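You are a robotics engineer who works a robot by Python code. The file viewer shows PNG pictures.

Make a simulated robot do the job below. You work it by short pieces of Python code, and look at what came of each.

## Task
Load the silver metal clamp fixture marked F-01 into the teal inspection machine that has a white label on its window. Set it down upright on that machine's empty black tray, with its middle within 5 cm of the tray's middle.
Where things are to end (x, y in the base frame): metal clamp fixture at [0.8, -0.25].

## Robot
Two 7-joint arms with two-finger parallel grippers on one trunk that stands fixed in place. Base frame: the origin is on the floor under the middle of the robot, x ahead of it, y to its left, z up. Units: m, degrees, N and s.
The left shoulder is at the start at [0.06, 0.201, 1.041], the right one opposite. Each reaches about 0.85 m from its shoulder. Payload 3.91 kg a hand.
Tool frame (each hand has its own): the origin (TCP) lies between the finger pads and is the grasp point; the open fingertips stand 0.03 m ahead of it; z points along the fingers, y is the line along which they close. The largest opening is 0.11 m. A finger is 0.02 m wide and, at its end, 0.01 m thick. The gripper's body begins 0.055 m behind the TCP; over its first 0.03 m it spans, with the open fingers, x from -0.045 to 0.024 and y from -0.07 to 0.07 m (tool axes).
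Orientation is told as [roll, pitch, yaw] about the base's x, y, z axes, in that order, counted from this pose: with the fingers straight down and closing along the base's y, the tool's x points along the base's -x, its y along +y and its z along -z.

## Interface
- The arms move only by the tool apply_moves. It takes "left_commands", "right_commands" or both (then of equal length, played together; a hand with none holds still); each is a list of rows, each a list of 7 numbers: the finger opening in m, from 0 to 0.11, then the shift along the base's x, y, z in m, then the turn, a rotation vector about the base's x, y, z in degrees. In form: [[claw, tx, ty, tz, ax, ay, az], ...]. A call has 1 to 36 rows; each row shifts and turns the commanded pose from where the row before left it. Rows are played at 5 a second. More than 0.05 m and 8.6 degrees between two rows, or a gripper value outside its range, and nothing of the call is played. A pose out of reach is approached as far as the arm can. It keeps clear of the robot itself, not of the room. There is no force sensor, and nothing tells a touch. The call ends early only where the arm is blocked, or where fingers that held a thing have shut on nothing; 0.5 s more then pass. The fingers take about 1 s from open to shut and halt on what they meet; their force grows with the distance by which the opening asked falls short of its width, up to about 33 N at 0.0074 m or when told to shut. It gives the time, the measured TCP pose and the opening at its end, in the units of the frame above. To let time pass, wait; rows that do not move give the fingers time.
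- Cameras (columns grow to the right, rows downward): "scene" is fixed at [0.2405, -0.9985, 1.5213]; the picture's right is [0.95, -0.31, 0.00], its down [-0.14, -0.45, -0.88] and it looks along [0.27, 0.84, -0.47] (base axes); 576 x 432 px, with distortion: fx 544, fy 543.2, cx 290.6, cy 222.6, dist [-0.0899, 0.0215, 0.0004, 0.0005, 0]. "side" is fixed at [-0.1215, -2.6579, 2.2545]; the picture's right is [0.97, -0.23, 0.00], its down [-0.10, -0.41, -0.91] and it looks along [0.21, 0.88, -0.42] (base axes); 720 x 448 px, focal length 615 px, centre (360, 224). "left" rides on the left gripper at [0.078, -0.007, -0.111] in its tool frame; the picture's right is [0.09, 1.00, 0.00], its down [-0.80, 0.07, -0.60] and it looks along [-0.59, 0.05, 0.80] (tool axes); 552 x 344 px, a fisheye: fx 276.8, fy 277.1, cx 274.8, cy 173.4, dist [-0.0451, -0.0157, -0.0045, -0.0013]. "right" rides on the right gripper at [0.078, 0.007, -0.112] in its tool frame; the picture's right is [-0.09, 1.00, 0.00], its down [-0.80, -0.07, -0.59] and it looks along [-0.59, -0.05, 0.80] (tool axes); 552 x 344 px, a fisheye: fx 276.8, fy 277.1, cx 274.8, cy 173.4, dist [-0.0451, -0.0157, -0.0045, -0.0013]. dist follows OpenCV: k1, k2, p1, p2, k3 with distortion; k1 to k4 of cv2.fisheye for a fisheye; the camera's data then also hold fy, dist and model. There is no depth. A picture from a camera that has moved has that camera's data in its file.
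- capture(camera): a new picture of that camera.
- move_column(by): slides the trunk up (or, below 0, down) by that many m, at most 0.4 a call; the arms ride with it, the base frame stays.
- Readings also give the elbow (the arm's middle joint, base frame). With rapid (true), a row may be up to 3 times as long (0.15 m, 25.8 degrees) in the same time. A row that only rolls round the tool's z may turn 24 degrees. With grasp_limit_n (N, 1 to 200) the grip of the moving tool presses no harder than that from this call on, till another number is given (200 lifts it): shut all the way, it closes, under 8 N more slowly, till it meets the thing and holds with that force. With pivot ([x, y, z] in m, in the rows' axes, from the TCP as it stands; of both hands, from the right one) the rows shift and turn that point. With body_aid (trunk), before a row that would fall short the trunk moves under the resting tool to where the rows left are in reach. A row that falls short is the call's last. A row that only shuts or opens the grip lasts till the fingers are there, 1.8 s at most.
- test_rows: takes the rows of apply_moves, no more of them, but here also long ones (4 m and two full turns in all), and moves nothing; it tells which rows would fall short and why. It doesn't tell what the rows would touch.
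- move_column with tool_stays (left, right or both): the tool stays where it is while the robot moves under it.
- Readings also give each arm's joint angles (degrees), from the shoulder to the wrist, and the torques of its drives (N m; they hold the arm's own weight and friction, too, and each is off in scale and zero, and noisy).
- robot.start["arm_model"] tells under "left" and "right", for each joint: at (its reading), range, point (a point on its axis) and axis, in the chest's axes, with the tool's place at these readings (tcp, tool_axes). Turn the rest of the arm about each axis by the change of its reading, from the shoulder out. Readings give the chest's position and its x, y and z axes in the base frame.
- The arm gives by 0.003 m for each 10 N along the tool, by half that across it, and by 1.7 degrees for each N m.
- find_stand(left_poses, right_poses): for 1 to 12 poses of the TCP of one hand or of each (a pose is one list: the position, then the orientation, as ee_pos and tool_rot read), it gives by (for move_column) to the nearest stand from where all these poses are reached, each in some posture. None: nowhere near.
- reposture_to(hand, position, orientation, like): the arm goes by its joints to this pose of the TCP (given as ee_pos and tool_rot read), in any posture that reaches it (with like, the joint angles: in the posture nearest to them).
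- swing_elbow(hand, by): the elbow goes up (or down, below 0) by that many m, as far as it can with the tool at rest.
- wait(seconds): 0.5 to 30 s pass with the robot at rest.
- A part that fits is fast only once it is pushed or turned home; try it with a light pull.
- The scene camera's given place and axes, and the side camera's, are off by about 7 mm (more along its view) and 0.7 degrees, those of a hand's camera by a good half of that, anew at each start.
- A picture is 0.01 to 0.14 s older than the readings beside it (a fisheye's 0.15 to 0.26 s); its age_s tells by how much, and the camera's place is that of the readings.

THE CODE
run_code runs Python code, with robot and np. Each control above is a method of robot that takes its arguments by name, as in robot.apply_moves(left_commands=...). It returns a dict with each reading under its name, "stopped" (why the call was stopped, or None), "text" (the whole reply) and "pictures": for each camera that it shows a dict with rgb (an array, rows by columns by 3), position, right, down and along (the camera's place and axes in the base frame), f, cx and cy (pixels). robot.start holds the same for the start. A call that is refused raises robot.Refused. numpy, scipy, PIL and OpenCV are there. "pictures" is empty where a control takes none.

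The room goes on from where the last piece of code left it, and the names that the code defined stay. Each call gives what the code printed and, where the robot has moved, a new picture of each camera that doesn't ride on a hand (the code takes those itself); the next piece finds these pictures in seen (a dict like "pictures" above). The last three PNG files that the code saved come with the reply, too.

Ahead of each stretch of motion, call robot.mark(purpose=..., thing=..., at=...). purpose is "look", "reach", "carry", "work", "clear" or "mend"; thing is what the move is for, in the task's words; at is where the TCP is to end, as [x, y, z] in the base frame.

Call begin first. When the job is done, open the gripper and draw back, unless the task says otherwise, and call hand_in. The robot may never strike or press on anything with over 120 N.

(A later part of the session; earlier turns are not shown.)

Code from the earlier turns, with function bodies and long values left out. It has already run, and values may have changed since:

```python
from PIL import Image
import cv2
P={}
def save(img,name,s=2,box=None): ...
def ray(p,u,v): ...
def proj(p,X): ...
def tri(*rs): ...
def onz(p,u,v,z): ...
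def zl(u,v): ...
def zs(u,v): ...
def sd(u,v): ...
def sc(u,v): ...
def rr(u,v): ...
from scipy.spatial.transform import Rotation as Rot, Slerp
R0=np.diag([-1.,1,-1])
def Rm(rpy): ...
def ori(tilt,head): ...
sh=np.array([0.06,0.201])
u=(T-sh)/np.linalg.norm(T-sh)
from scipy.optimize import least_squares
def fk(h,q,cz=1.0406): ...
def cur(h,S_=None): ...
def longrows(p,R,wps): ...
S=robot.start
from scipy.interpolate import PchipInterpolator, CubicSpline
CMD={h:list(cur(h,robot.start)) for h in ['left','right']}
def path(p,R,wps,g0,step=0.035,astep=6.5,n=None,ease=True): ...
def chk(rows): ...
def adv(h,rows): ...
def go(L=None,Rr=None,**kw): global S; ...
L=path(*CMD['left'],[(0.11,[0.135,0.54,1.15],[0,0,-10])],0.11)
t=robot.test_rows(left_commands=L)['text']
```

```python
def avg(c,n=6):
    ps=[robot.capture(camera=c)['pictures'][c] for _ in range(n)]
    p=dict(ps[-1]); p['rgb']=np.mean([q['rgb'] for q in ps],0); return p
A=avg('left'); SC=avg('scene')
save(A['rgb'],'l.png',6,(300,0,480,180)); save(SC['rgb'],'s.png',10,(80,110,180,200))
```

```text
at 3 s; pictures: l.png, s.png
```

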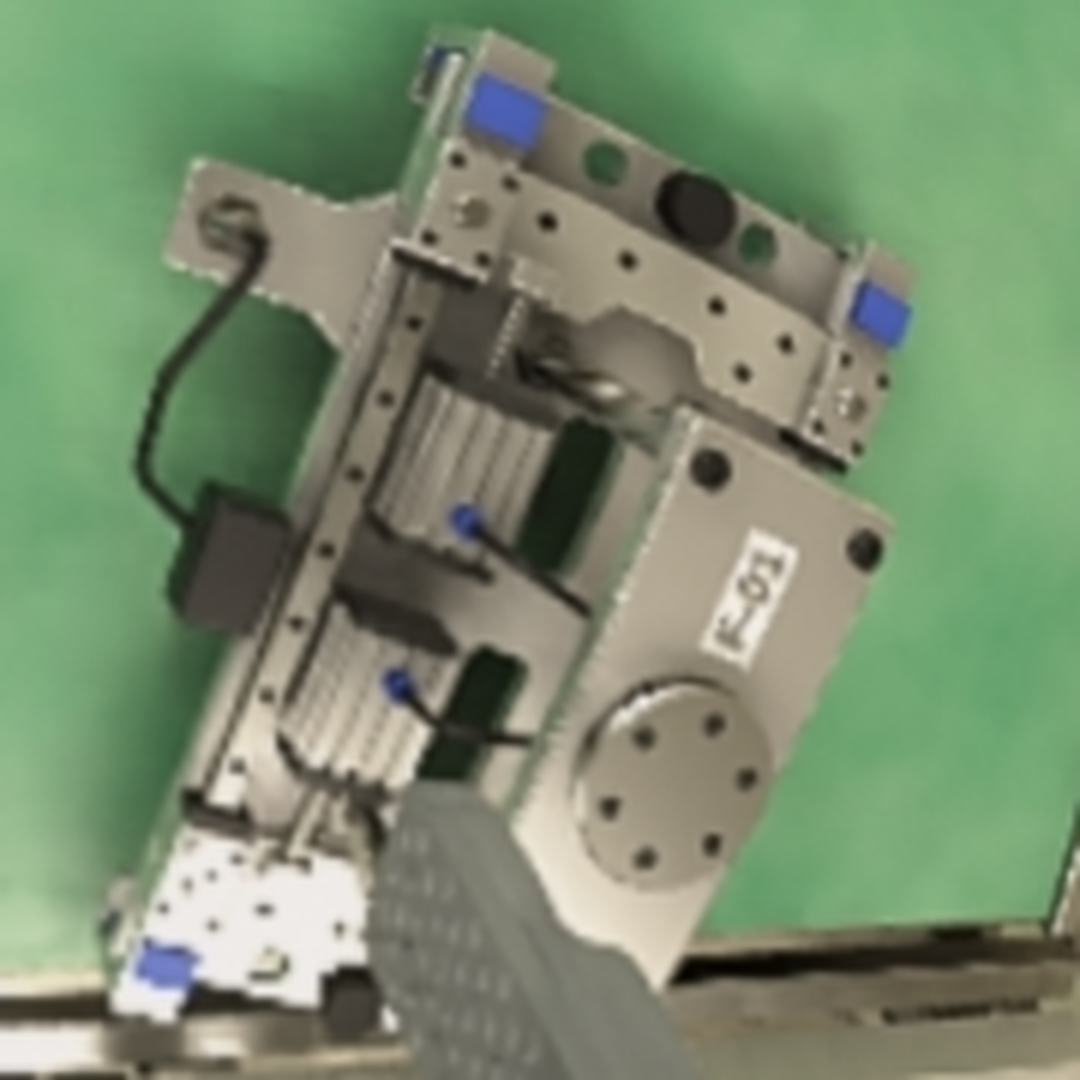

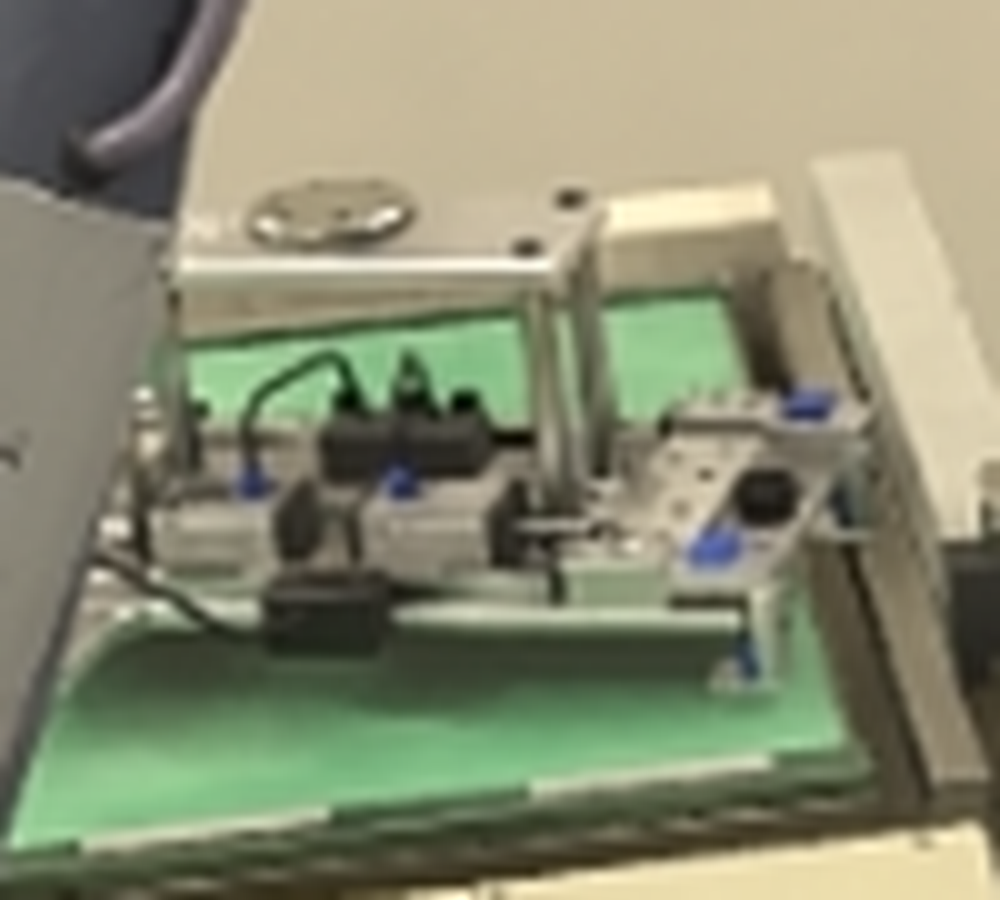

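```python
def za(u,v): return ray(A,300+u/6-.5,v/6-.5)
def zs2(u,v): return ray(SC,80+u/10-.5,110+v/10-.5)
def oz(r,z): o,d=r; return (o+d*(z-o[2])/d[2]).round(4)
for n,a,b,c in [('blue near',(166,962),(385,615),(714,548)),('knob',(352,1003),(490,718),(766,490)),('fit1',(398,685),(634,367),(401,482)),('fit2',(465,521),(684,242),(252,482)),('box corner',(222,500),(522,122),(265,583))]:
    print(n,'A+L',tri(za(*a),zl(*b)),'A+S',tri(za(*a),zs2(*c)))
print('disc',tri(za(678,791),zs2(331,207)))
for z in [0.99,1.0,1.01]:
    print(z,'holes',oz(za(710,469),z),oz(za(864,549),z),'far holes',oz(zl(766,668),z),oz(zl(818,772),z))
    print('   corners',oz(za(697,413),z),oz(za(898,520),z),'edge',oz(za(665,985),z),oz(za(518,828),z),'disc',oz(za(678,791),z+.005))
for z in [0.905,0.915]:
    print(z,[oz(za(*p),z) for p in [(505,111),(881,314),(166,962),(697,208),(352,1003),(200,160),(165,262)]],oz(zl(594,843),z))
```

```text
blue near A+L (array([0.3226, 0.6127, 0.8744]), [0.0026, 0.0026]) A+S (array([0.3054, 0.6077, 0.8968]), [0.0007, 0.0007])
knob A+L (array([0.3432, 0.6704, 0.8691]), [0.0008, 0.0008]) A+S (array([0.326 , 0.6627, 0.8929]), [0.0007, 0.0007])
fit1 A+L (array([0.2326, 0.6712, 0.8863]), [0.002, 0.002]) A+S (array([0.2171, 0.6609, 0.9117]), [0.0018, 0.0018])
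fit2 A+L (array([0.1882, 0.6875, 0.8855]), [0.0025, 0.0025]) A+S (array([0.1734, 0.6747, 0.9127]), [0.0032, 0.0032])
box corner A+L (array([0.1861, 0.6268, 0.8722]), [0.0022, 0.0022]) A+S (array([0.1735, 0.6194, 0.8995]), [0.0018, 0.0018])
disc (array([0.2069, 0.6998, 0.9895]), [0.0008, 0.0008])
0.99 holes [0.1384 0.6977 0.99  ] [0.1528 0.7376 0.99  ] far holes [0.2771 0.6242 0.99  ] [0.2913 0.6629 0.99  ]
   corners [0.1274 0.6938 0.99  ] [0.1459 0.7457 0.99  ] edge [0.2558 0.7062 0.99  ] [0.2149 0.6639 0.99  ] disc [0.2048 0.6971 0.995 ]
1.0 holes [0.1354 0.6922 1.    ] [0.1493 0.7306 1.    ] far holes [0.2756 0.6091 1.    ] [0.2891 0.6458 1.    ]
   corners [0.1248 0.6884 1.    ] [0.1426 0.7383 1.    ] edge [0.2485 0.7003 1.    ] [0.2092 0.6596 1.    ] disc [0.1993 0.6915 1.005 ]
1.01 holes [0.1325 0.6866 1.01  ] [0.1458 0.7235 1.01  ] far holes [0.2742 0.594  1.01  ] [0.2869 0.6286 1.01  ]
   corners [0.1223 0.6829 1.01  ] [0.1394 0.731  1.01  ] edge [0.2413 0.6944 1.01  ] [0.2034 0.6552 1.01  ] disc [0.1938 0.6858 1.015 ]
0.905 [array([0.0782, 0.6866, 0.905 ]), array([0.1172, 0.7952, 0.905 ]), array([0.2991, 0.6062, 0.905 ]), array([0.0968, 0.7373, 0.905 ]), array([0.3164, 0.6586, 0.905 ]), array([0.0933, 0.6156, 0.905 ]), array([0.1169, 0.607 , 0.905 ])] [0.3563 0.6938 0.905 ]
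0.915 [array([0.0776, 0.6827, 0.915 ]), array([0.1155, 0.7883, 0.915 ]), array([0.2924, 0.6045, 0.915 ]), array([0.0957, 0.7319, 0.915 ]), array([0.3092, 0.6555, 0.915 ]), array([0.0923, 0.6137, 0.915 ]), array([0.1152, 0.6053, 0.915 ])] [0.3524 0.6809 0.915 ]
at 3 s; pictures: none, as the robot has not moved
```

```python
SA=S
L=path(*CMD['left'],[(0.10,[0.14,0.68,1.12],ori(25,-17)),(0.095,[0.15,0.72,1.06],ori(45,-20))],0.11,astep=6)
print(chk(L)); t=robot.test_rows(left_commands=L)['text'];print(t)
t2=robot.test_rows(left_commands=L+longrows(np.array([0.15,0.72,1.06]),Rm(ori(45,-20)),[(0.09,[0.195,0.705,0.975],ori(67,-20)),(0.09,[0.195,0.705,1.08],ori(67,-20))]))['text'];print(t2)
if 'every row' in t and 'every row' in t2:
    robot.mark(purpose='reach',thing='metal clamp fixture F-01',at=[0.15,0.72,1.06])
    go(L); SB=S
    B=avg('left'); save(B['rgb'],'l.png',2.5); SC2=avg('scene'); save(SC2['rgb'],'s.png',6,(0,70,180,210))
```

```text
(10, np.float64(0.0353), np.float64(5.66))
every row is in reach
every row is in reach
time: 5.8
left_ee_pos: [0.1494, 0.7191, 1.0605]
left_tool_rot: [-0.1, -45.1, -19.9]
left_grip_width: 0.0946
left_joint angles: [77.3, 33.7, -39.6, 49.3, 64.3, 109.8, -122.0]
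left_joint torques: [-1.05, -17.43, -1.74, -5.32, 0.67, 0.43, -0.03]
left_elbow: [0.1002, 0.47, 1.2432]
right_ee_pos: [0.4915, -0.0139, 1.0638]
right_tool_rot: [-0.2, 0.2, -0.1]
right_grip_width: 0.1101
right_joint angles: [-42.8, 39.7, -21.0, 73.5, -4.9, 77.6, 26.8]
right_joint torques: [-4.02, -13.52, 1.2, -6.83, -0.19, 0.04, 0.13]
right_elbow: [0.2177, -0.1533, 1.3366]
left joints allow a turn about the tool's z of: [50.0, -290.0]
trunk travel left (down, up): [-0.485, 0.105]
chest position: [0.0017, 0.0014, 1.0413]
chest axes: [[1.0, 0.0001, -0.0012], [-0.0001, 1.0, -0.0018], [0.0012, 0.0018, 1.0]]
at 6 s; pictures: scene, side, l.png, s.png
```

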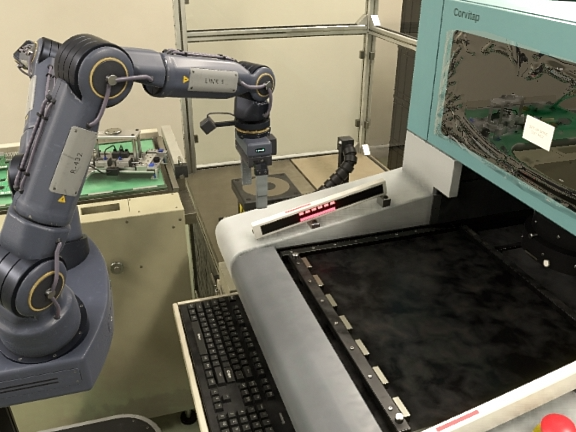

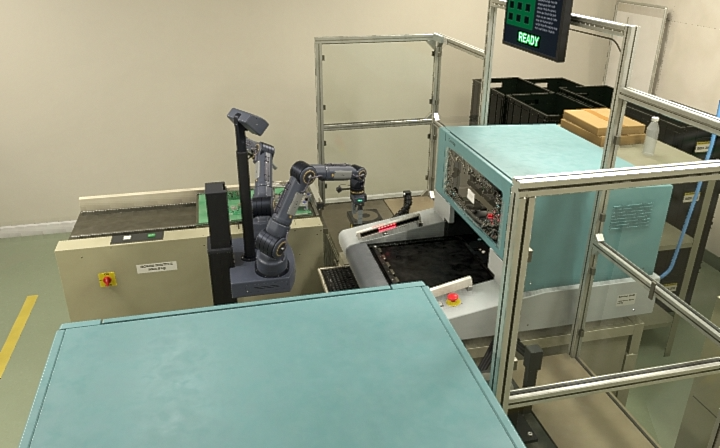

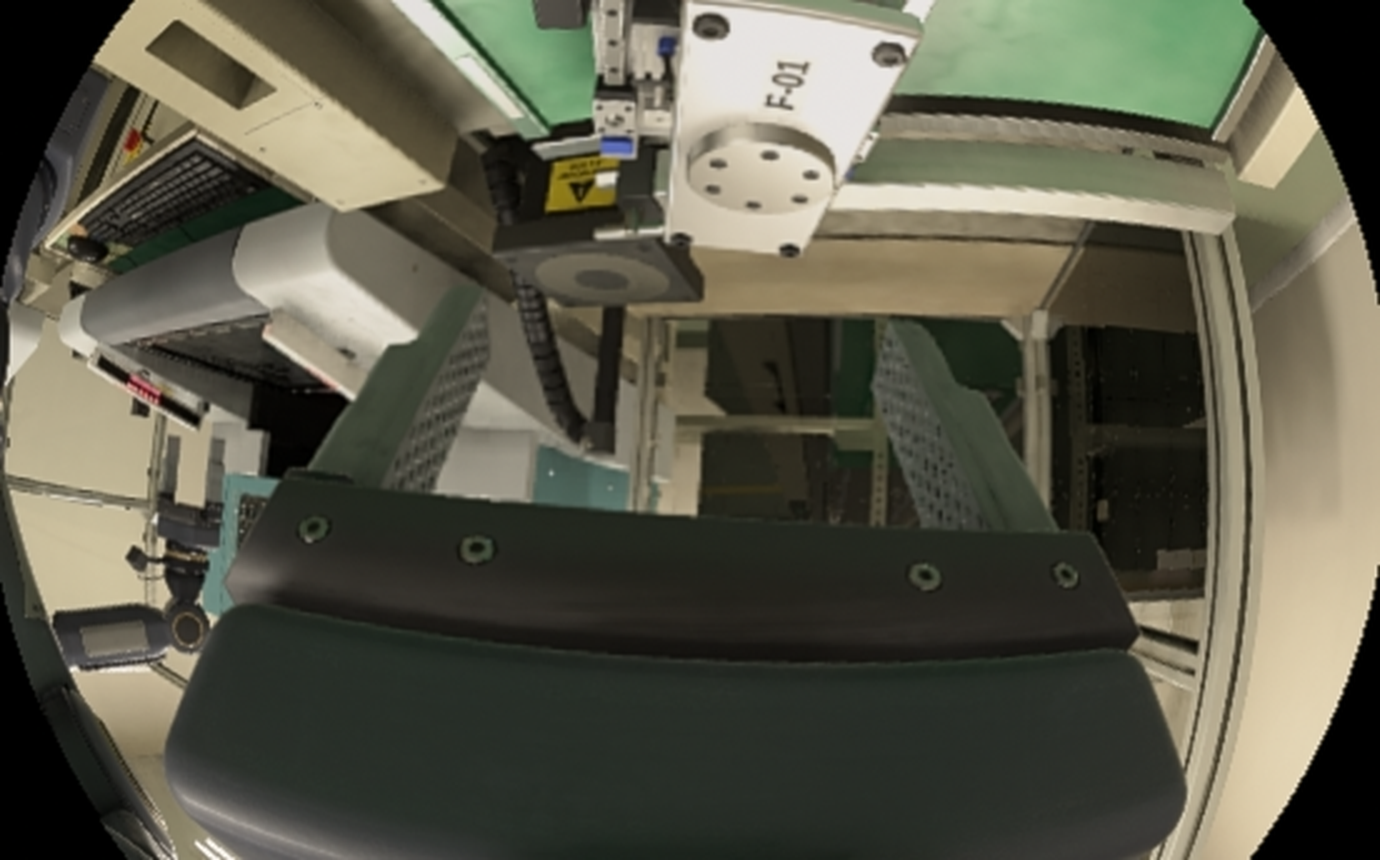

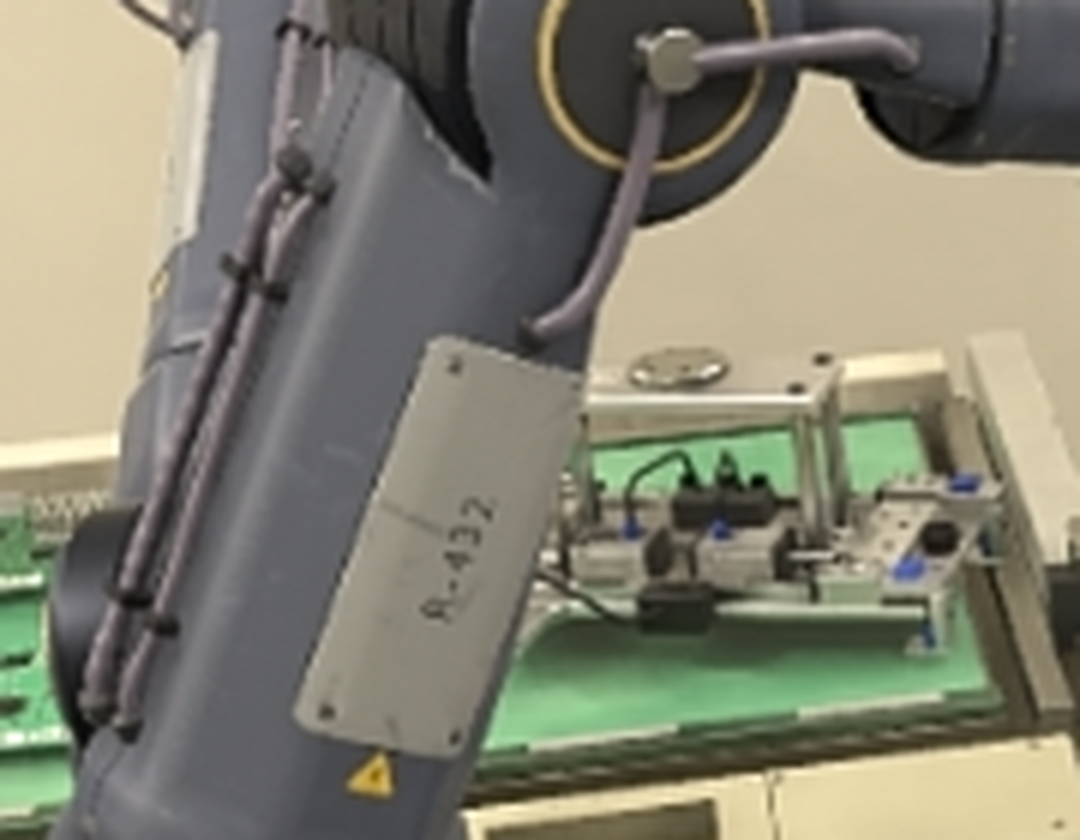

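```python
save(B['rgb'],'l.png',8,(225,0,385,115))
def zb(u,v): return ray(B,u/2.5-.5,v/2.5-.5)
for n,a,b in [('h1',(710,469),(711,26)),('h2',(864,549),(888,55)),('d1',(714,723),(810,175)),('d2',(643,738),(769,156)),('d3',(610,806),(718,163)),('d4',(645,858),(712,189)),('d5',(712,845),(753,205)),('d6',(747,778),(800,199)),('blue',(166,962),(617,146)),('fit1',(398,685),(668,45)),('c2',(898,520),(921,37))]:
    print(n,tri(za(*a),zb(*b)))
for n,a,b in [('h3',(766,668),(681,240)),('h4',(818,772),(790,250)),('blue',(385,615),(617,146))]:
    print(n,tri(zl(*a),zb(*b)))
```

```text
h1 (array([0.1496, 0.7175, 0.9574]), [0.0019, 0.0019])
h2 (array([0.1651, 0.7617, 0.9586]), [0.0019, 0.0019])
d1 (array([0.2109, 0.7297, 0.9644]), [0.0084, 0.0084])
d2 (array([0.2197, 0.7159, 0.952 ]), [0.0066, 0.0066])
d3 (array([0.2295, 0.7013, 0.9544]), [0.0012, 0.0012])
d4 (array([0.2317, 0.7019, 0.9679]), [0.0053, 0.0053])
d5 (array([0.2263, 0.7164, 0.9762]), [0.0029, 0.0029])
d6 (array([0.2155, 0.7295, 0.975 ]), [0.0033, 0.0033])
blue (array([0.3232, 0.6133, 0.8731]), [0.0026, 0.0026])
fit1 (array([0.2343, 0.6726, 0.8827]), [0.0022, 0.0022])
c2 (array([0.1574, 0.7708, 0.9585]), [0.0019, 0.0019])
h3 (array([0.2816, 0.6713, 0.9588]), [0.0, 0.0])
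h4 (array([0.2981, 0.7163, 0.9586]), [0.0003, 0.0003])
blue (array([0.3247, 0.6148, 0.8746]), [0.0001, 0.0001])
at 6 s; pictures: l.png
```

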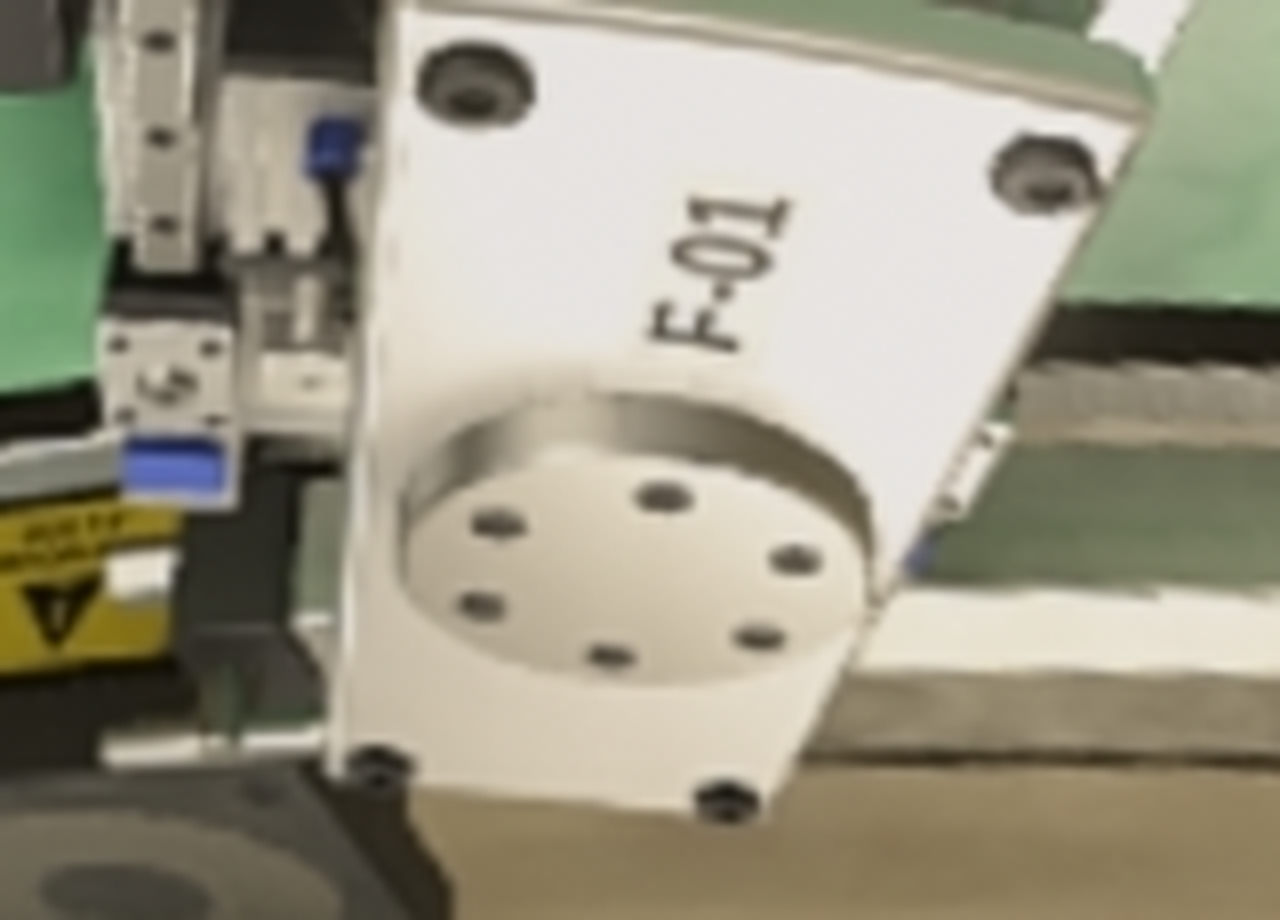

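```python
def corr(p,x):
    q=dict(p); M=np.array([p['right'],p['down'],p['along']]).T
    q['position']=p['position']+M@x[:3]
    M2=M@Rot.from_rotvec(x[3:]).as_matrix(); q['right'],q['down'],q['along']=M2.T
    return q
pa=lambda u,v:('A',300+u/6-.5,v/6-.5)
pl=lambda u,v:('L',400+u/6-.5,v/6-.5)
pb=lambda u,v:('B',225+u/8-.5,v/8-.5)
ps=lambda u,v:('S',80+u/10-.5,110+v/10-.5)
f2=lambda c,u,v:(c,u/2-.5,v/2-.5)
f25=lambda c,u,v:(c,u/2.5-.5,v/2.5-.5)
IM={'L':(P['left'],0),'A':(A,0),'B':(B,0),'S':(SC,1),'R':(P['right'],2)}
OBS={'h1':[pa(710,469),pb(475,88)],'h2':[pa(864,549),pb(1047,178)],
'h3':[pl(766,668),pb(380,772),ps(526,246)],'h4':[pl(818,772),pb(727,803),ps(570,198)],
'd1':[pa(714,723),pb(663,497)],'d2':[pa(643,738),pb(498,523)],'d3':[pa(610,806),pb(481,605)],'d4':[pa(645,858),pb(610,656)],'d5':[pa(712,845),pb(759,637)],'d6':[pa(747,778),pb(794,559)],
'blue':[pa(166,962),pl(385,615),pb(174,470),ps(714,548)],'blue2':[pl(594,843),ps(808,404)],
'knob':[pa(352,1003),pl(490,718),ps(766,490)],'fit1':[pa(398,685),pl(634,367),pb(335,148),ps(401,482)],'fit2':[pa(465,521),pl(684,242),ps(252,482)],
'scr1':[f2('L',546,180),f25('A',468,448),f25('B',343,197),('S',60+932/8-.5,100+859/8-.5)],
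'scr2':[f2('L',686,196),f25('A',580,443),f25('B',422,183),('S',60+899/8-.5,100+752/8-.5)],
'tknob':[f2('R',586,276),f2('S',591,510)],'clip1':[f2('R',551,296),f2('S',613,524)],'clip2':[f2('R',445,304),f2('S',637,560)],
'clip4':[f2('R',268,322),f2('S',692,644)],'clip5':[f2('R',203,330),f2('S',725,694)],'clip6':[f2('R',149,337),f2('S',761,750)],'clip7':[f2('R',107,343),f2('S',803,813)],
'kbd':[f2('L',270,74),f25('A',283,343),f2('S',347,607)],
}
def BA():
    names=list(OBS); X0=np.array([tri(*[ray(IM[c][0],u_,v_) for c,u_,v_ in OBS[n]])[0] for n in names])
    sg=np.array([[.003]*3+[np.radians(.3)]*3,[.006,.006,.012]+[np.radians(.6)]*3,[.003]*3+[np.radians(.3)]*3])
    def res(x):
        C=x[:18].reshape(3,6);X=x[18:].reshape(-1,3); cams={k:corr(v[0],C[v[1]]) for k,v in IM.items()}
        r=list((C/sg).ravel())
        for n,Xi in zip(names,X):
            for c,u_,v_ in OBS[n]: r+=list((proj(cams[c],Xi)-[u_,v_])/0.6)
        return np.array(r)
    s=least_squares(res,np.r_[np.zeros(18),X0.ravel()],loss='soft_l1',f_scale=2,x_scale=0.01)
    C=s.x[:18].reshape(3,6);X=dict(zip(names,s.x[18:].reshape(-1,3)))
    cov=np.linalg.inv(s.jac.T@s.jac); sd_=np.sqrt(np.diag(cov))[18:].reshape(-1,3)
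    cams={k:corr(v[0],C[v[1]]) for k,v in IM.items()}
    print(np.c_[C[:,:3]*1000,np.degrees(C[:,3:])].round(2))
    for n,e in zip(names,sd_): print(n,X[n].round(4),(e*1000).round(1),[np.linalg.norm(proj(cams[c],X[n])-[u_,v_]).round(1).item() for c,u_,v_ in OBS[n]])
    return C,X,cams
C,X,CAM=BA()
```

```text
[[-3.5   3.05 -4.39 -0.67  0.55 -0.42]
 [ 3.29  4.12  6.96  0.01  0.58 -0.68]
 [ 0.33  3.8   0.28 -0.24  0.04 -0.14]]
h1 [0.1504 0.716  0.9617] [2.5 3.  1.8] [0.3, 0.2]
h2 [0.1663 0.7619 0.9617] [2.8 3.  1.8] [0.5, 0.3]
h3 [0.2806 0.6706 0.9653] [2.5 3.2 1.8] [0.2, 0.2, 0.1]
h4 [0.2968 0.7159 0.9648] [2.6 3.1 1.9] [0.3, 0.2, 0.1]
d1 [0.2072 0.7218 0.9695] [2.6 3.  1.8] [0.2, 0.1]
d2 [0.2111 0.7038 0.9692] [2.5 3.  1.8] [0.1, 0.1]
d3 [0.2278 0.6979 0.9697] [2.5 3.  1.9] [0.1, 0.1]
d4 [0.2417 0.7098 0.9697] [2.5 3.  1.9] [0.2, 0.1]
d5 [0.2386 0.7275 0.9695] [2.6 3.  1.8] [0.0, 0.0]
d6 [0.2209 0.7335 0.9695] [2.6 3.  1.8] [0.0, 0.0]
blue [0.325  0.6133 0.8817] [2.4 3.2 1.9] [0.7, 0.3, 0.3, 0.1]
blue2 [0.3672 0.7329 0.8824] [3.  7.2 4.6] [0.2, 0.3]
knob [0.3448 0.6707 0.8771] [2.6 3.2 2.4] [0.6, 0.7, 0.4]
fit1 [0.2342 0.6718 0.891 ] [2.5 3.1 1.9] [0.9, 0.5, 0.4, 0.3]
fit2 [0.189  0.6853 0.8925] [2.7 3.1 2.6] [0.4, 0.5, 0.1]
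scr1 [0.3667 0.3496 0.8539] [2.  3.3 2.3] [0.3, 2.4, 1.0, 0.4]
scr2 [0.3656 0.4385 0.8573] [2.1 3.3 2.2] [0.5, 0.7, 0.3, 0.7]
tknob [0.5903 0.0012 0.8694] [3.2 3.7 4.9] [0.1, 0.1]
clip1 [ 0.6082 -0.0227  0.8616] [3.4 3.6 4.9] [0.0, 0.0]
clip2 [ 0.6093 -0.096   0.8598] [3.3 3.3 4.6] [0.1, 0.2]
clip4 [ 0.6108 -0.2433  0.8579] [3.4 3.7 4.4] [0.1, 0.1]
clip5 [ 0.6122 -0.317   0.8561] [3.5 4.1 4.5] [0.1, 0.1]
clip6 [ 0.6119 -0.392   0.8562] [3.6 4.6 4.6] [0.1, 0.1]
clip7 [ 0.6123 -0.4667  0.8561] [3.8 5.1 4.7] [0.1, 0.1]
kbd [0.3157 0.0985 0.7221] [2.4 3.8 3. ] [0.7, 1.4, 0.6]
at 6 s; pictures: none, as the robot has not moved
```

```python
def toolT(S_,h='left'):
    return np.array(S_[h+'_ee_pos']),Rm(S_[h+'_tool_rot']).as_matrix()@R0
def overlay(cam,segs,name,s=4,box=None):
    im=Image.fromarray(np.clip((cam['rgb']/255)**0.7*255,0,255).astype(np.uint8)); box=box or (0,0,im.width,im.height)
    im=im.crop(box); im=np.array(im.resize((im.width*s,im.height*s),Image.LANCZOS))
    for pts,col in segs:
        q=[]
        for a,b in zip(pts[:-1],pts[1:]):
            for t in np.linspace(0,1,8): q.append((proj(cam,np.array(a)*(1-t)+np.array(b)*t)+.5-box[:2])*s)
        cv2.polylines(im,[np.array(q).round().astype(np.int32)],False,col,1)
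    Image.fromarray(im).save(name)
p,R=toolT(SB); w=SB['left_grip_width']/2
segs=[([p+R@np.array(v) for v in [(.01,sg*w,-.05),(.01,sg*w,.03),(-.01,sg*w,.03),(-.01,sg*w,-.05)]],(255,0,0)) for sg in (1,-1)]
segs.append(([p+R@np.array(v) for v in [(.024,-.06,-.055),(.024,.06,-.055),(.024,.06,-.085),(.024,-.06,-.085)]],(255,255,0)))
overlay(CAM['B'],segs,'l.png',4,(110,80,450,290))
cB=CAM['B'];cA=CAM['A']
def OZ(t,z): return onz(CAM[t[0]],t[1],t[2],z)
for z in [0.960,0.9625]:
    cs=[OZ(pb(392,12),z),OZ(pb(1145,122),z),OZ(pb(765,822),z),OZ(pb(337,780),z)]
    print(z,cs,np.linalg.norm(cs[0]-cs[1]),np.linalg.norm(cs[1]-cs[2]),np.mean(cs,0))
    print(OZ(pa(697,413),z),OZ(pa(898,520),z),OZ(pl(737,677),z),OZ(pl(805,800),z))
def TR(*ts): return tri(*[ray(CAM[t[0]],t[1],t[2]) for t in ts])
print('foot',TR(pl(243,587),ps(713,685)),'pallet',TR(pl(65,605),pa(0,985),ps(850,748)))
for v in (258,285): 
    o,d=ray(CAM['S'],*ps(553,v)[1:]); print(o+d*(0.659-o[1])/d[1])
o,d=ray(CAM['S'],*ps(770,692)[1:]); print('foot bottom',o+d*(0.597-o[1])/d[1])
```

```text
0.96 [array([0.1414, 0.7115, 0.96  ]), array([0.1604, 0.7708, 0.96  ]), array([0.3143, 0.7189, 0.96  ]), array([0.2945, 0.6599, 0.96  ])] 0.06226949493933608 0.162415578070578 [0.22765  0.715275 0.96    ]
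[0.1381 0.712  0.96  ] [0.1585 0.7713 0.96  ] [0.2871 0.6654 0.96  ] [0.3066 0.7234 0.96  ]
0.9625 [array([0.139 , 0.7124, 0.9625]), array([0.1576, 0.7705, 0.9625]), array([0.3086, 0.7197, 0.9625]), array([0.2891, 0.6618, 0.9625])] 0.0610046719522365 0.15931616364951798 [0.223575 0.7161   0.9625  ]
[0.1374 0.7106 0.9625] [0.1576 0.7695 0.9625] [0.2867 0.6617 0.9625] [0.3059 0.7191 0.9625]
foot (array([0.3279, 0.5886, 0.8502]), [0.0094, 0.0094]) pallet (array([0.3602, 0.5618, 0.8307]), [0.0072, 0.0065, 0.0038])
[0.28829624 0.659      0.96451107]
[0.28735047 0.659      0.95586524]
foot bottom [0.33651854 0.597      0.83886017]
at 6 s; pictures: l.png
```

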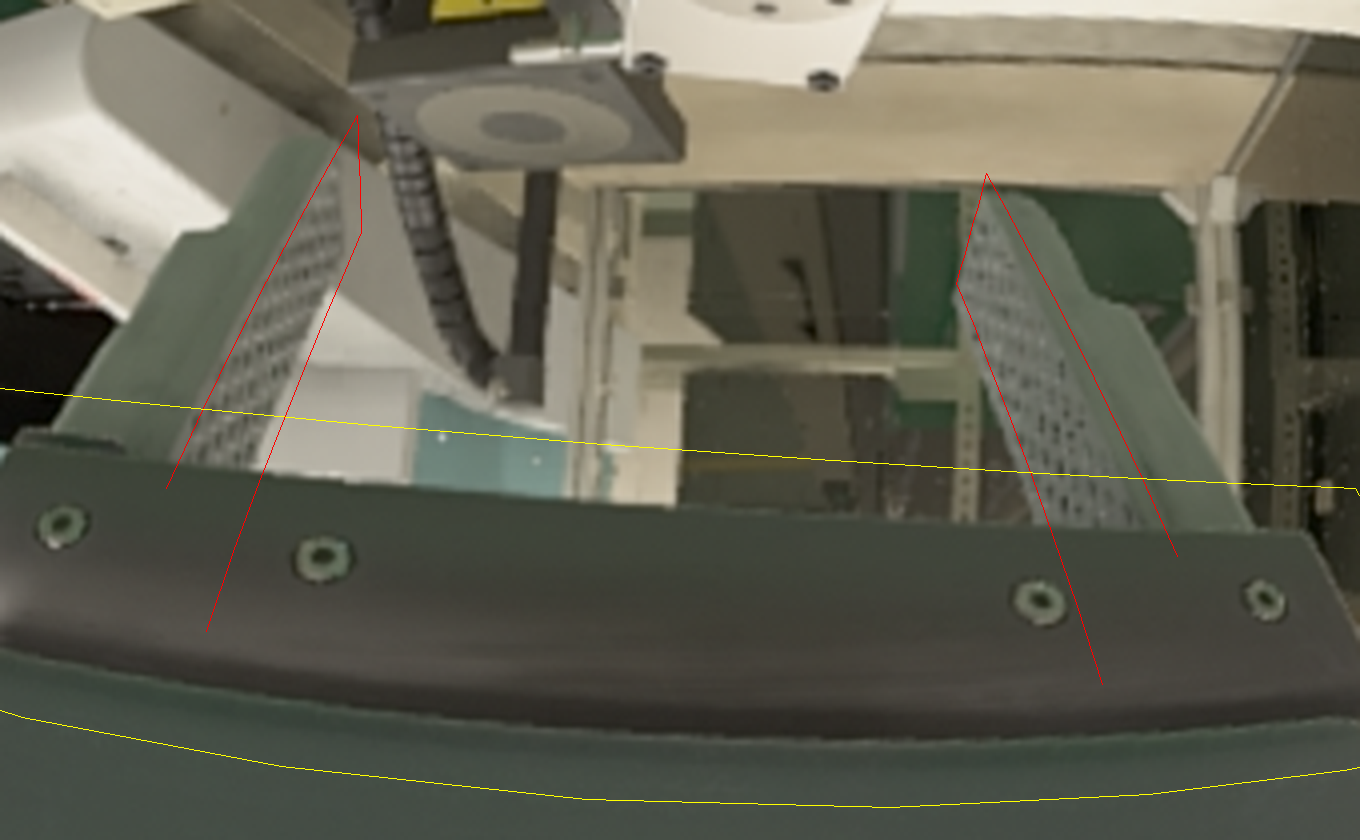

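```python
print('curtain near',TR(f2('R',712,178),f2('S',504,446)),TR(f25('B',265,325),f2('S',504,446)))
print('bracket',TR(f2('R',694,386),f2('S',627,446)))
for y in (0.06,0.08):
    o,d=ray(CAM['S'],*f2('S',771,363)[1:]); print('curtain far',o+d*(y-o[1])/d[1])
print('cable post',TR(f25('B',598,440),f2('S',690,277)))
print('fan',TR(f25('B',603,278),f2('S',535,372),f2('R',1012,296)))
hd=-18.7; e=np.array([np.cos(np.radians(hd)),np.sin(np.radians(hd)),0])
ctr=np.array([0.2240,0.7170,0.9625]); G=ctr-0.017*e+[0,0,0.002]; TILT=68
print(G)
for D in [0.825,0.83,0.835]:
    p=sh+u*D
    W=[(0.09,G,ori(TILT,hd)),(0.09,G+[0.01,-0.01,0.1],ori(TILT,hd)),(0.09,[0.42,0.47,1.14],ori(TILT,-20)),(0.09,[0.56,0.12,1.15],ori(TILT,-26)),(0.09,[0.68,-0.14,1.12],ori(TILT,-30)),(0.09,[p[0],p[1],1.01],ori(TILT,-31.4)),(0.09,[p[0],p[1],0.975],ori(TILT,-31.4))]
    r=robot.test_rows(left_commands=longrows(*CMD['left'],W),right_commands=longrows(*CMD['right'],[(0.11,[0.38,-0.34,1.07],ori(30,10))]*len(W)))
    print(D,r['text'])
```

```text
curtain near (array([0.5051, 0.0634, 0.9324]), [0.0005, 0.0005]) (array([0.5103, 0.0968, 0.9087]), [0.0062, 0.0062])
bracket (array([0.6566, 0.068 , 0.9073]), [0.0001, 0.0001])
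curtain far [0.83303559 0.06       0.99714419]
curtain far [0.84417936 0.08       0.98734331]
cable post (array([0.8671, 0.387 , 0.9832]), [0.0077, 0.0077])
fan (array([0.6553, 0.4619, 0.8275]), [0.0023, 0.0057, 0.0074])
[0.20789743 0.72245042 0.9645    ]
0.825 every row is in reach
0.83 every row is in reach
0.835 every row is in reach
at 6 s; pictures: scene, side
```

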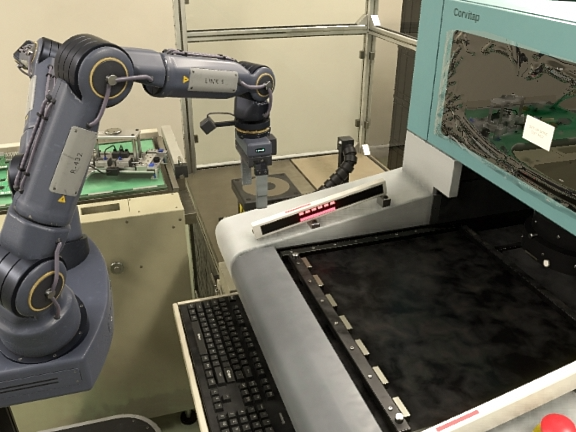

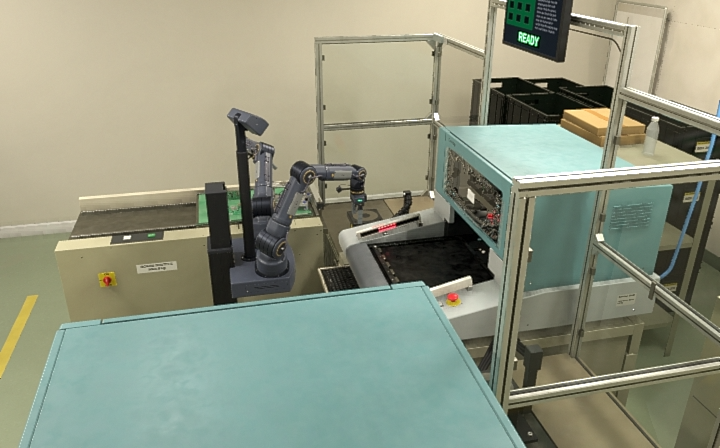

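```python
G1=G+[0,0,0.004]-0.004*e
L=path(*CMD['left'],[(0.09,G-0.025*e+[0,0,0.035],ori(64,hd)),(0.09,G1,ori(TILT,hd))],0.095,step=0.018,astep=5)
print(chk(L)); t=robot.test_rows(left_commands=L)['text'];print(t)
if 'every row' in t:
    robot.mark(purpose='reach',thing='metal clamp fixture F-01',at=[float(x) for x in G])
    go(L); SG=S
    Cc=avg('left'); save(Cc['rgb'],'l.png',2.5); SC3=avg('scene'); save(SC3['rgb'],'s.png',10,(80,110,180,200))
```

```text
(8, np.float64(0.0175), np.float64(5.19))
every row is in reach
time: 7.8
left_ee_pos: [0.2038, 0.7232, 0.9683]
left_tool_rot: [-0.5, -67.9, -18.3]
left_grip_width: 0.0913
left_joint angles: [83.7, 45.3, -22.7, 53.3, 75.5, 106.0, -127.1]
left_joint torques: [-0.75, -18.09, -0.66, -4.86, 0.85, 0.6, -0.04]
left_elbow: [0.0863, 0.5088, 1.1849]
right_ee_pos: [0.4915, -0.0138, 1.0639]
right_tool_rot: [-0.2, 0.2, -0.1]
right_grip_width: 0.1101
right_joint angles: [-42.8, 39.7, -21.0, 73.6, -4.9, 77.5, 26.8]
right_joint torques: [-4.03, -12.82, 1.46, -7.15, -0.22, 0.05, 0.08]
right_elbow: [0.2177, -0.1533, 1.3366]
left joints allow a turn about the tool's z of: [40.0, -300.0]
trunk travel left (down, up): [-0.485, 0.105]
chest position: [0.0017, 0.0016, 1.0418]
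chest axes: [[1.0, 0.0, -0.0012], [0.0, 1.0, -0.0019], [0.0012, 0.0019, 1.0]]
at 8 s; pictures: scene, side, l.png, s.png
```

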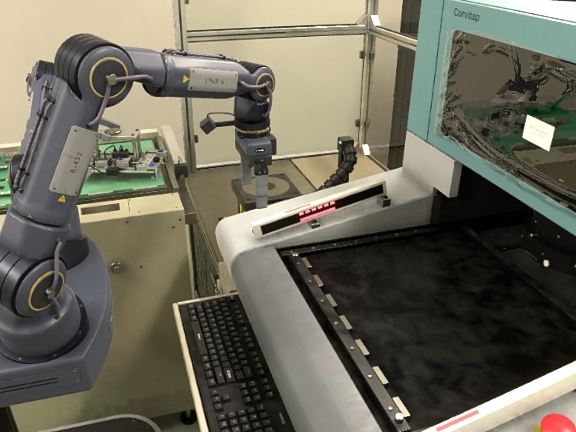

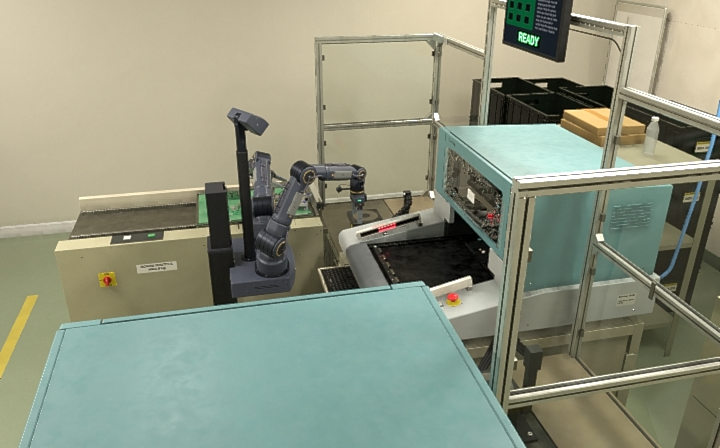

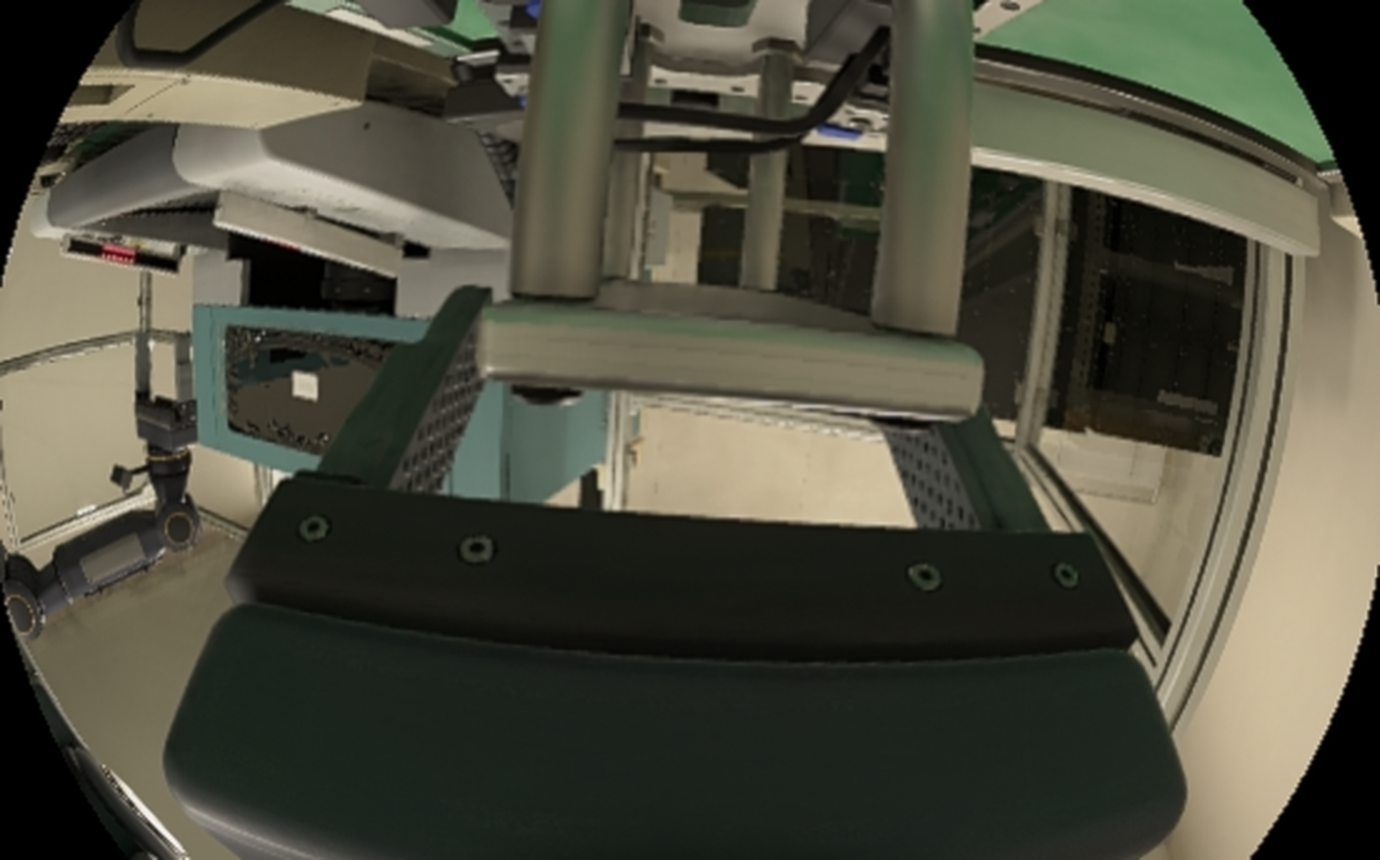

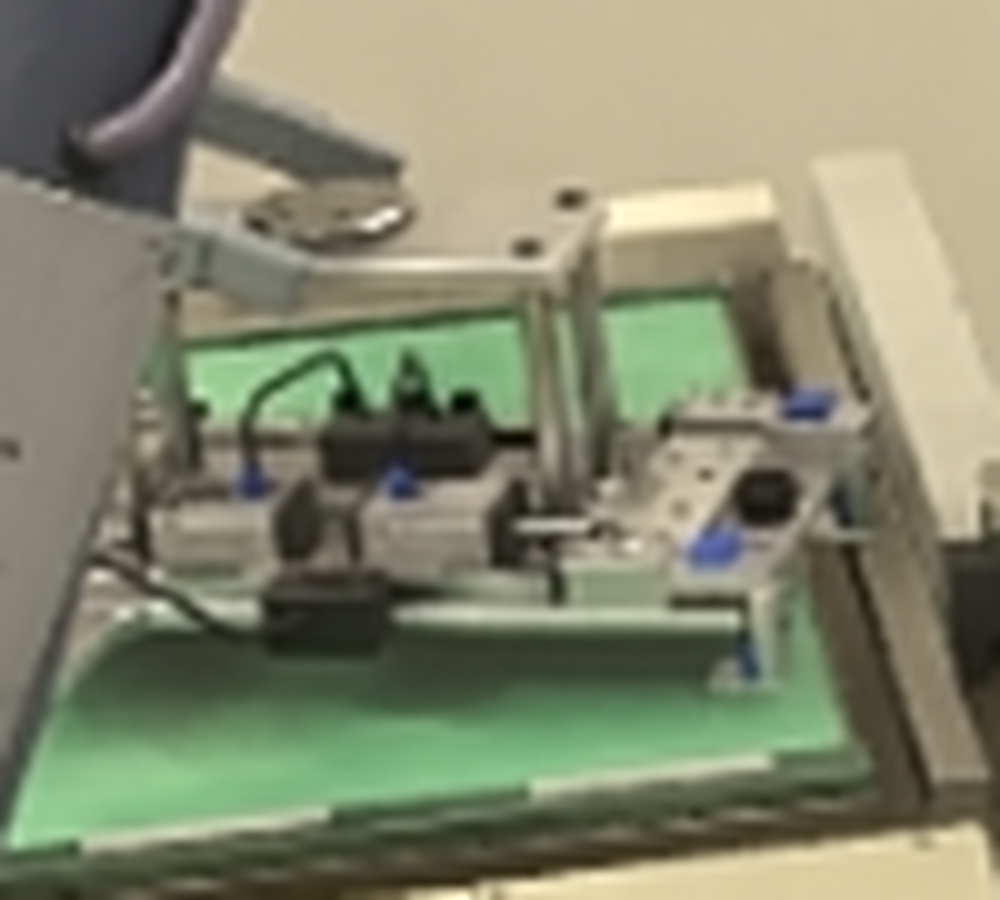

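```python
cC=corr(Cc,C[0]); nrm=np.array([-e[1],e[0],0])
print('cam rel',(cC['position']-ctr)@e,(cC['position']-ctr)@nrm,cC['position'][2], 'uncorr',(Cc['position']-ctr)@e,(Cc['position']-ctr)@nrm,Cc['position'][2])
def ons(cam,u_,v_,s):
    o,d=ray(cam,u_/2.5-.5,v_/2.5-.5); Xp=o+d*(s-(o-ctr)@e)/(d@e); return round((Xp-ctr)@nrm,4),round(Xp[2],4)
for n,uv,s in [('topL',(481,377),-.0795),('topR',(980,418),-.0795),('botL',(484,304),-.0795),('botR',(984,345),-.0795),('topM',(730,398),-.0795),('botM',(730,319),-.0795),('postL',(556,280),-.07),('postR',(917,310),-.07),('fpostL',(621,270),.07),('fpostR',(761,280),.07)]:
    print(n,ons(cC,*uv,s))
p,R=toolT(SG); print('tcp',(p-ctr)@e,(p-ctr)@nrm)
for uv in [(490,289),(478,549),(924,576),(314,528),(1065,576)]:
    o,d=ray(cC,uv[0]/2.5-.5,uv[1]/2.5-.5); o=R.T@(o-p); d=R.T@d
    x0=0.009 if uv[1]<300 else 0.02
    print(uv,(o+d*(x0-o[0])/d[0]).round(4))
```

```text
cam rel -0.1592361249657743 -0.012556474430379869 0.9405570928743476 uncorr -0.15434212372688708 -0.009062496536511708 0.9384
topL (np.float64(-0.0326), np.float64(0.9567))
topR (np.float64(0.0304), np.float64(0.9564))
botL (np.float64(-0.0327), np.float64(0.948))
botR (np.float64(0.0292), np.float64(0.9469))
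topM (np.float64(-0.0027), np.float64(0.9569))
botM (np.float64(-0.0037), np.float64(0.9476))
postL (np.float64(-0.0256), np.float64(0.9452))
postR (np.float64(0.0229), np.float64(0.9442))
fpostL (np.float64(-0.0246), np.float64(0.9476))
fpostR (np.float64(0.0219), np.float64(0.9466))
tcp -0.021121448152100968 -0.0006036786878052962
(490, 289) [ 0.009 -0.05   0.023]
(478, 549) [ 0.02   -0.0299 -0.0655]
(924, 576) [ 0.02    0.0226 -0.0655]
(314, 528) [ 0.02   -0.0515 -0.0655]
(1065, 576) [ 0.02    0.0444 -0.0657]
at 8 s; pictures: none, as the robot has not moved
```

```python
G2=ctr-0.016*e+0.0012*nrm; G2[2]=0.959
L=path(*CMD['left'],[(0.08,G2,ori(TILT,hd))],0.09,n=3)+[[0.0,0,0,0,0,0,0]]*2
robot.mark(purpose='reach',thing='metal clamp fixture F-01',at=[float(x) for x in G2])
go(L); SG2=S
D1=avg('left'); save(D1['rgb'],'l.png',2.5); SC4=avg('scene'); save(SC4['rgb'],'s.png',10,(80,110,180,200))
```

```text
time: 9.6
left_ee_pos: [0.2083, 0.7214, 0.96]
left_tool_rot: [0.4, -67.8, -19.8]
left_grip_width: 0.0636
left_joint angles: [83.4, 46.5, -22.3, 52.5, 75.3, 105.6, -127.7]
left_joint torques: [-0.22, -16.47, -1.12, -3.52, 0.19, 0.46, 0.15]
left_elbow: [0.0872, 0.5081, 1.176]
right_ee_pos: [0.4914, -0.0138, 1.0638]
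right_tool_rot: [-0.2, 0.2, -0.1]
right_grip_width: 0.1101
right_joint angles: [-42.8, 39.7, -21.0, 73.6, -4.9, 77.5, 26.8]
right_joint torques: [-4.01, -12.69, 1.12, -7.1, -0.2, 0.04, 0.11]
right_elbow: [0.2177, -0.1533, 1.3366]
left joints allow a turn about the tool's z of: [40.0, -300.0]
trunk travel left (down, up): [-0.485, 0.105]
chest position: [0.0026, 0.0023, 1.0411]
chest axes: [[1.0, 0.0, -0.0012], [0.0, 1.0, -0.0018], [0.0012, 0.0018, 1.0]]
at 10 s; pictures: scene, side, l.png, s.png
```

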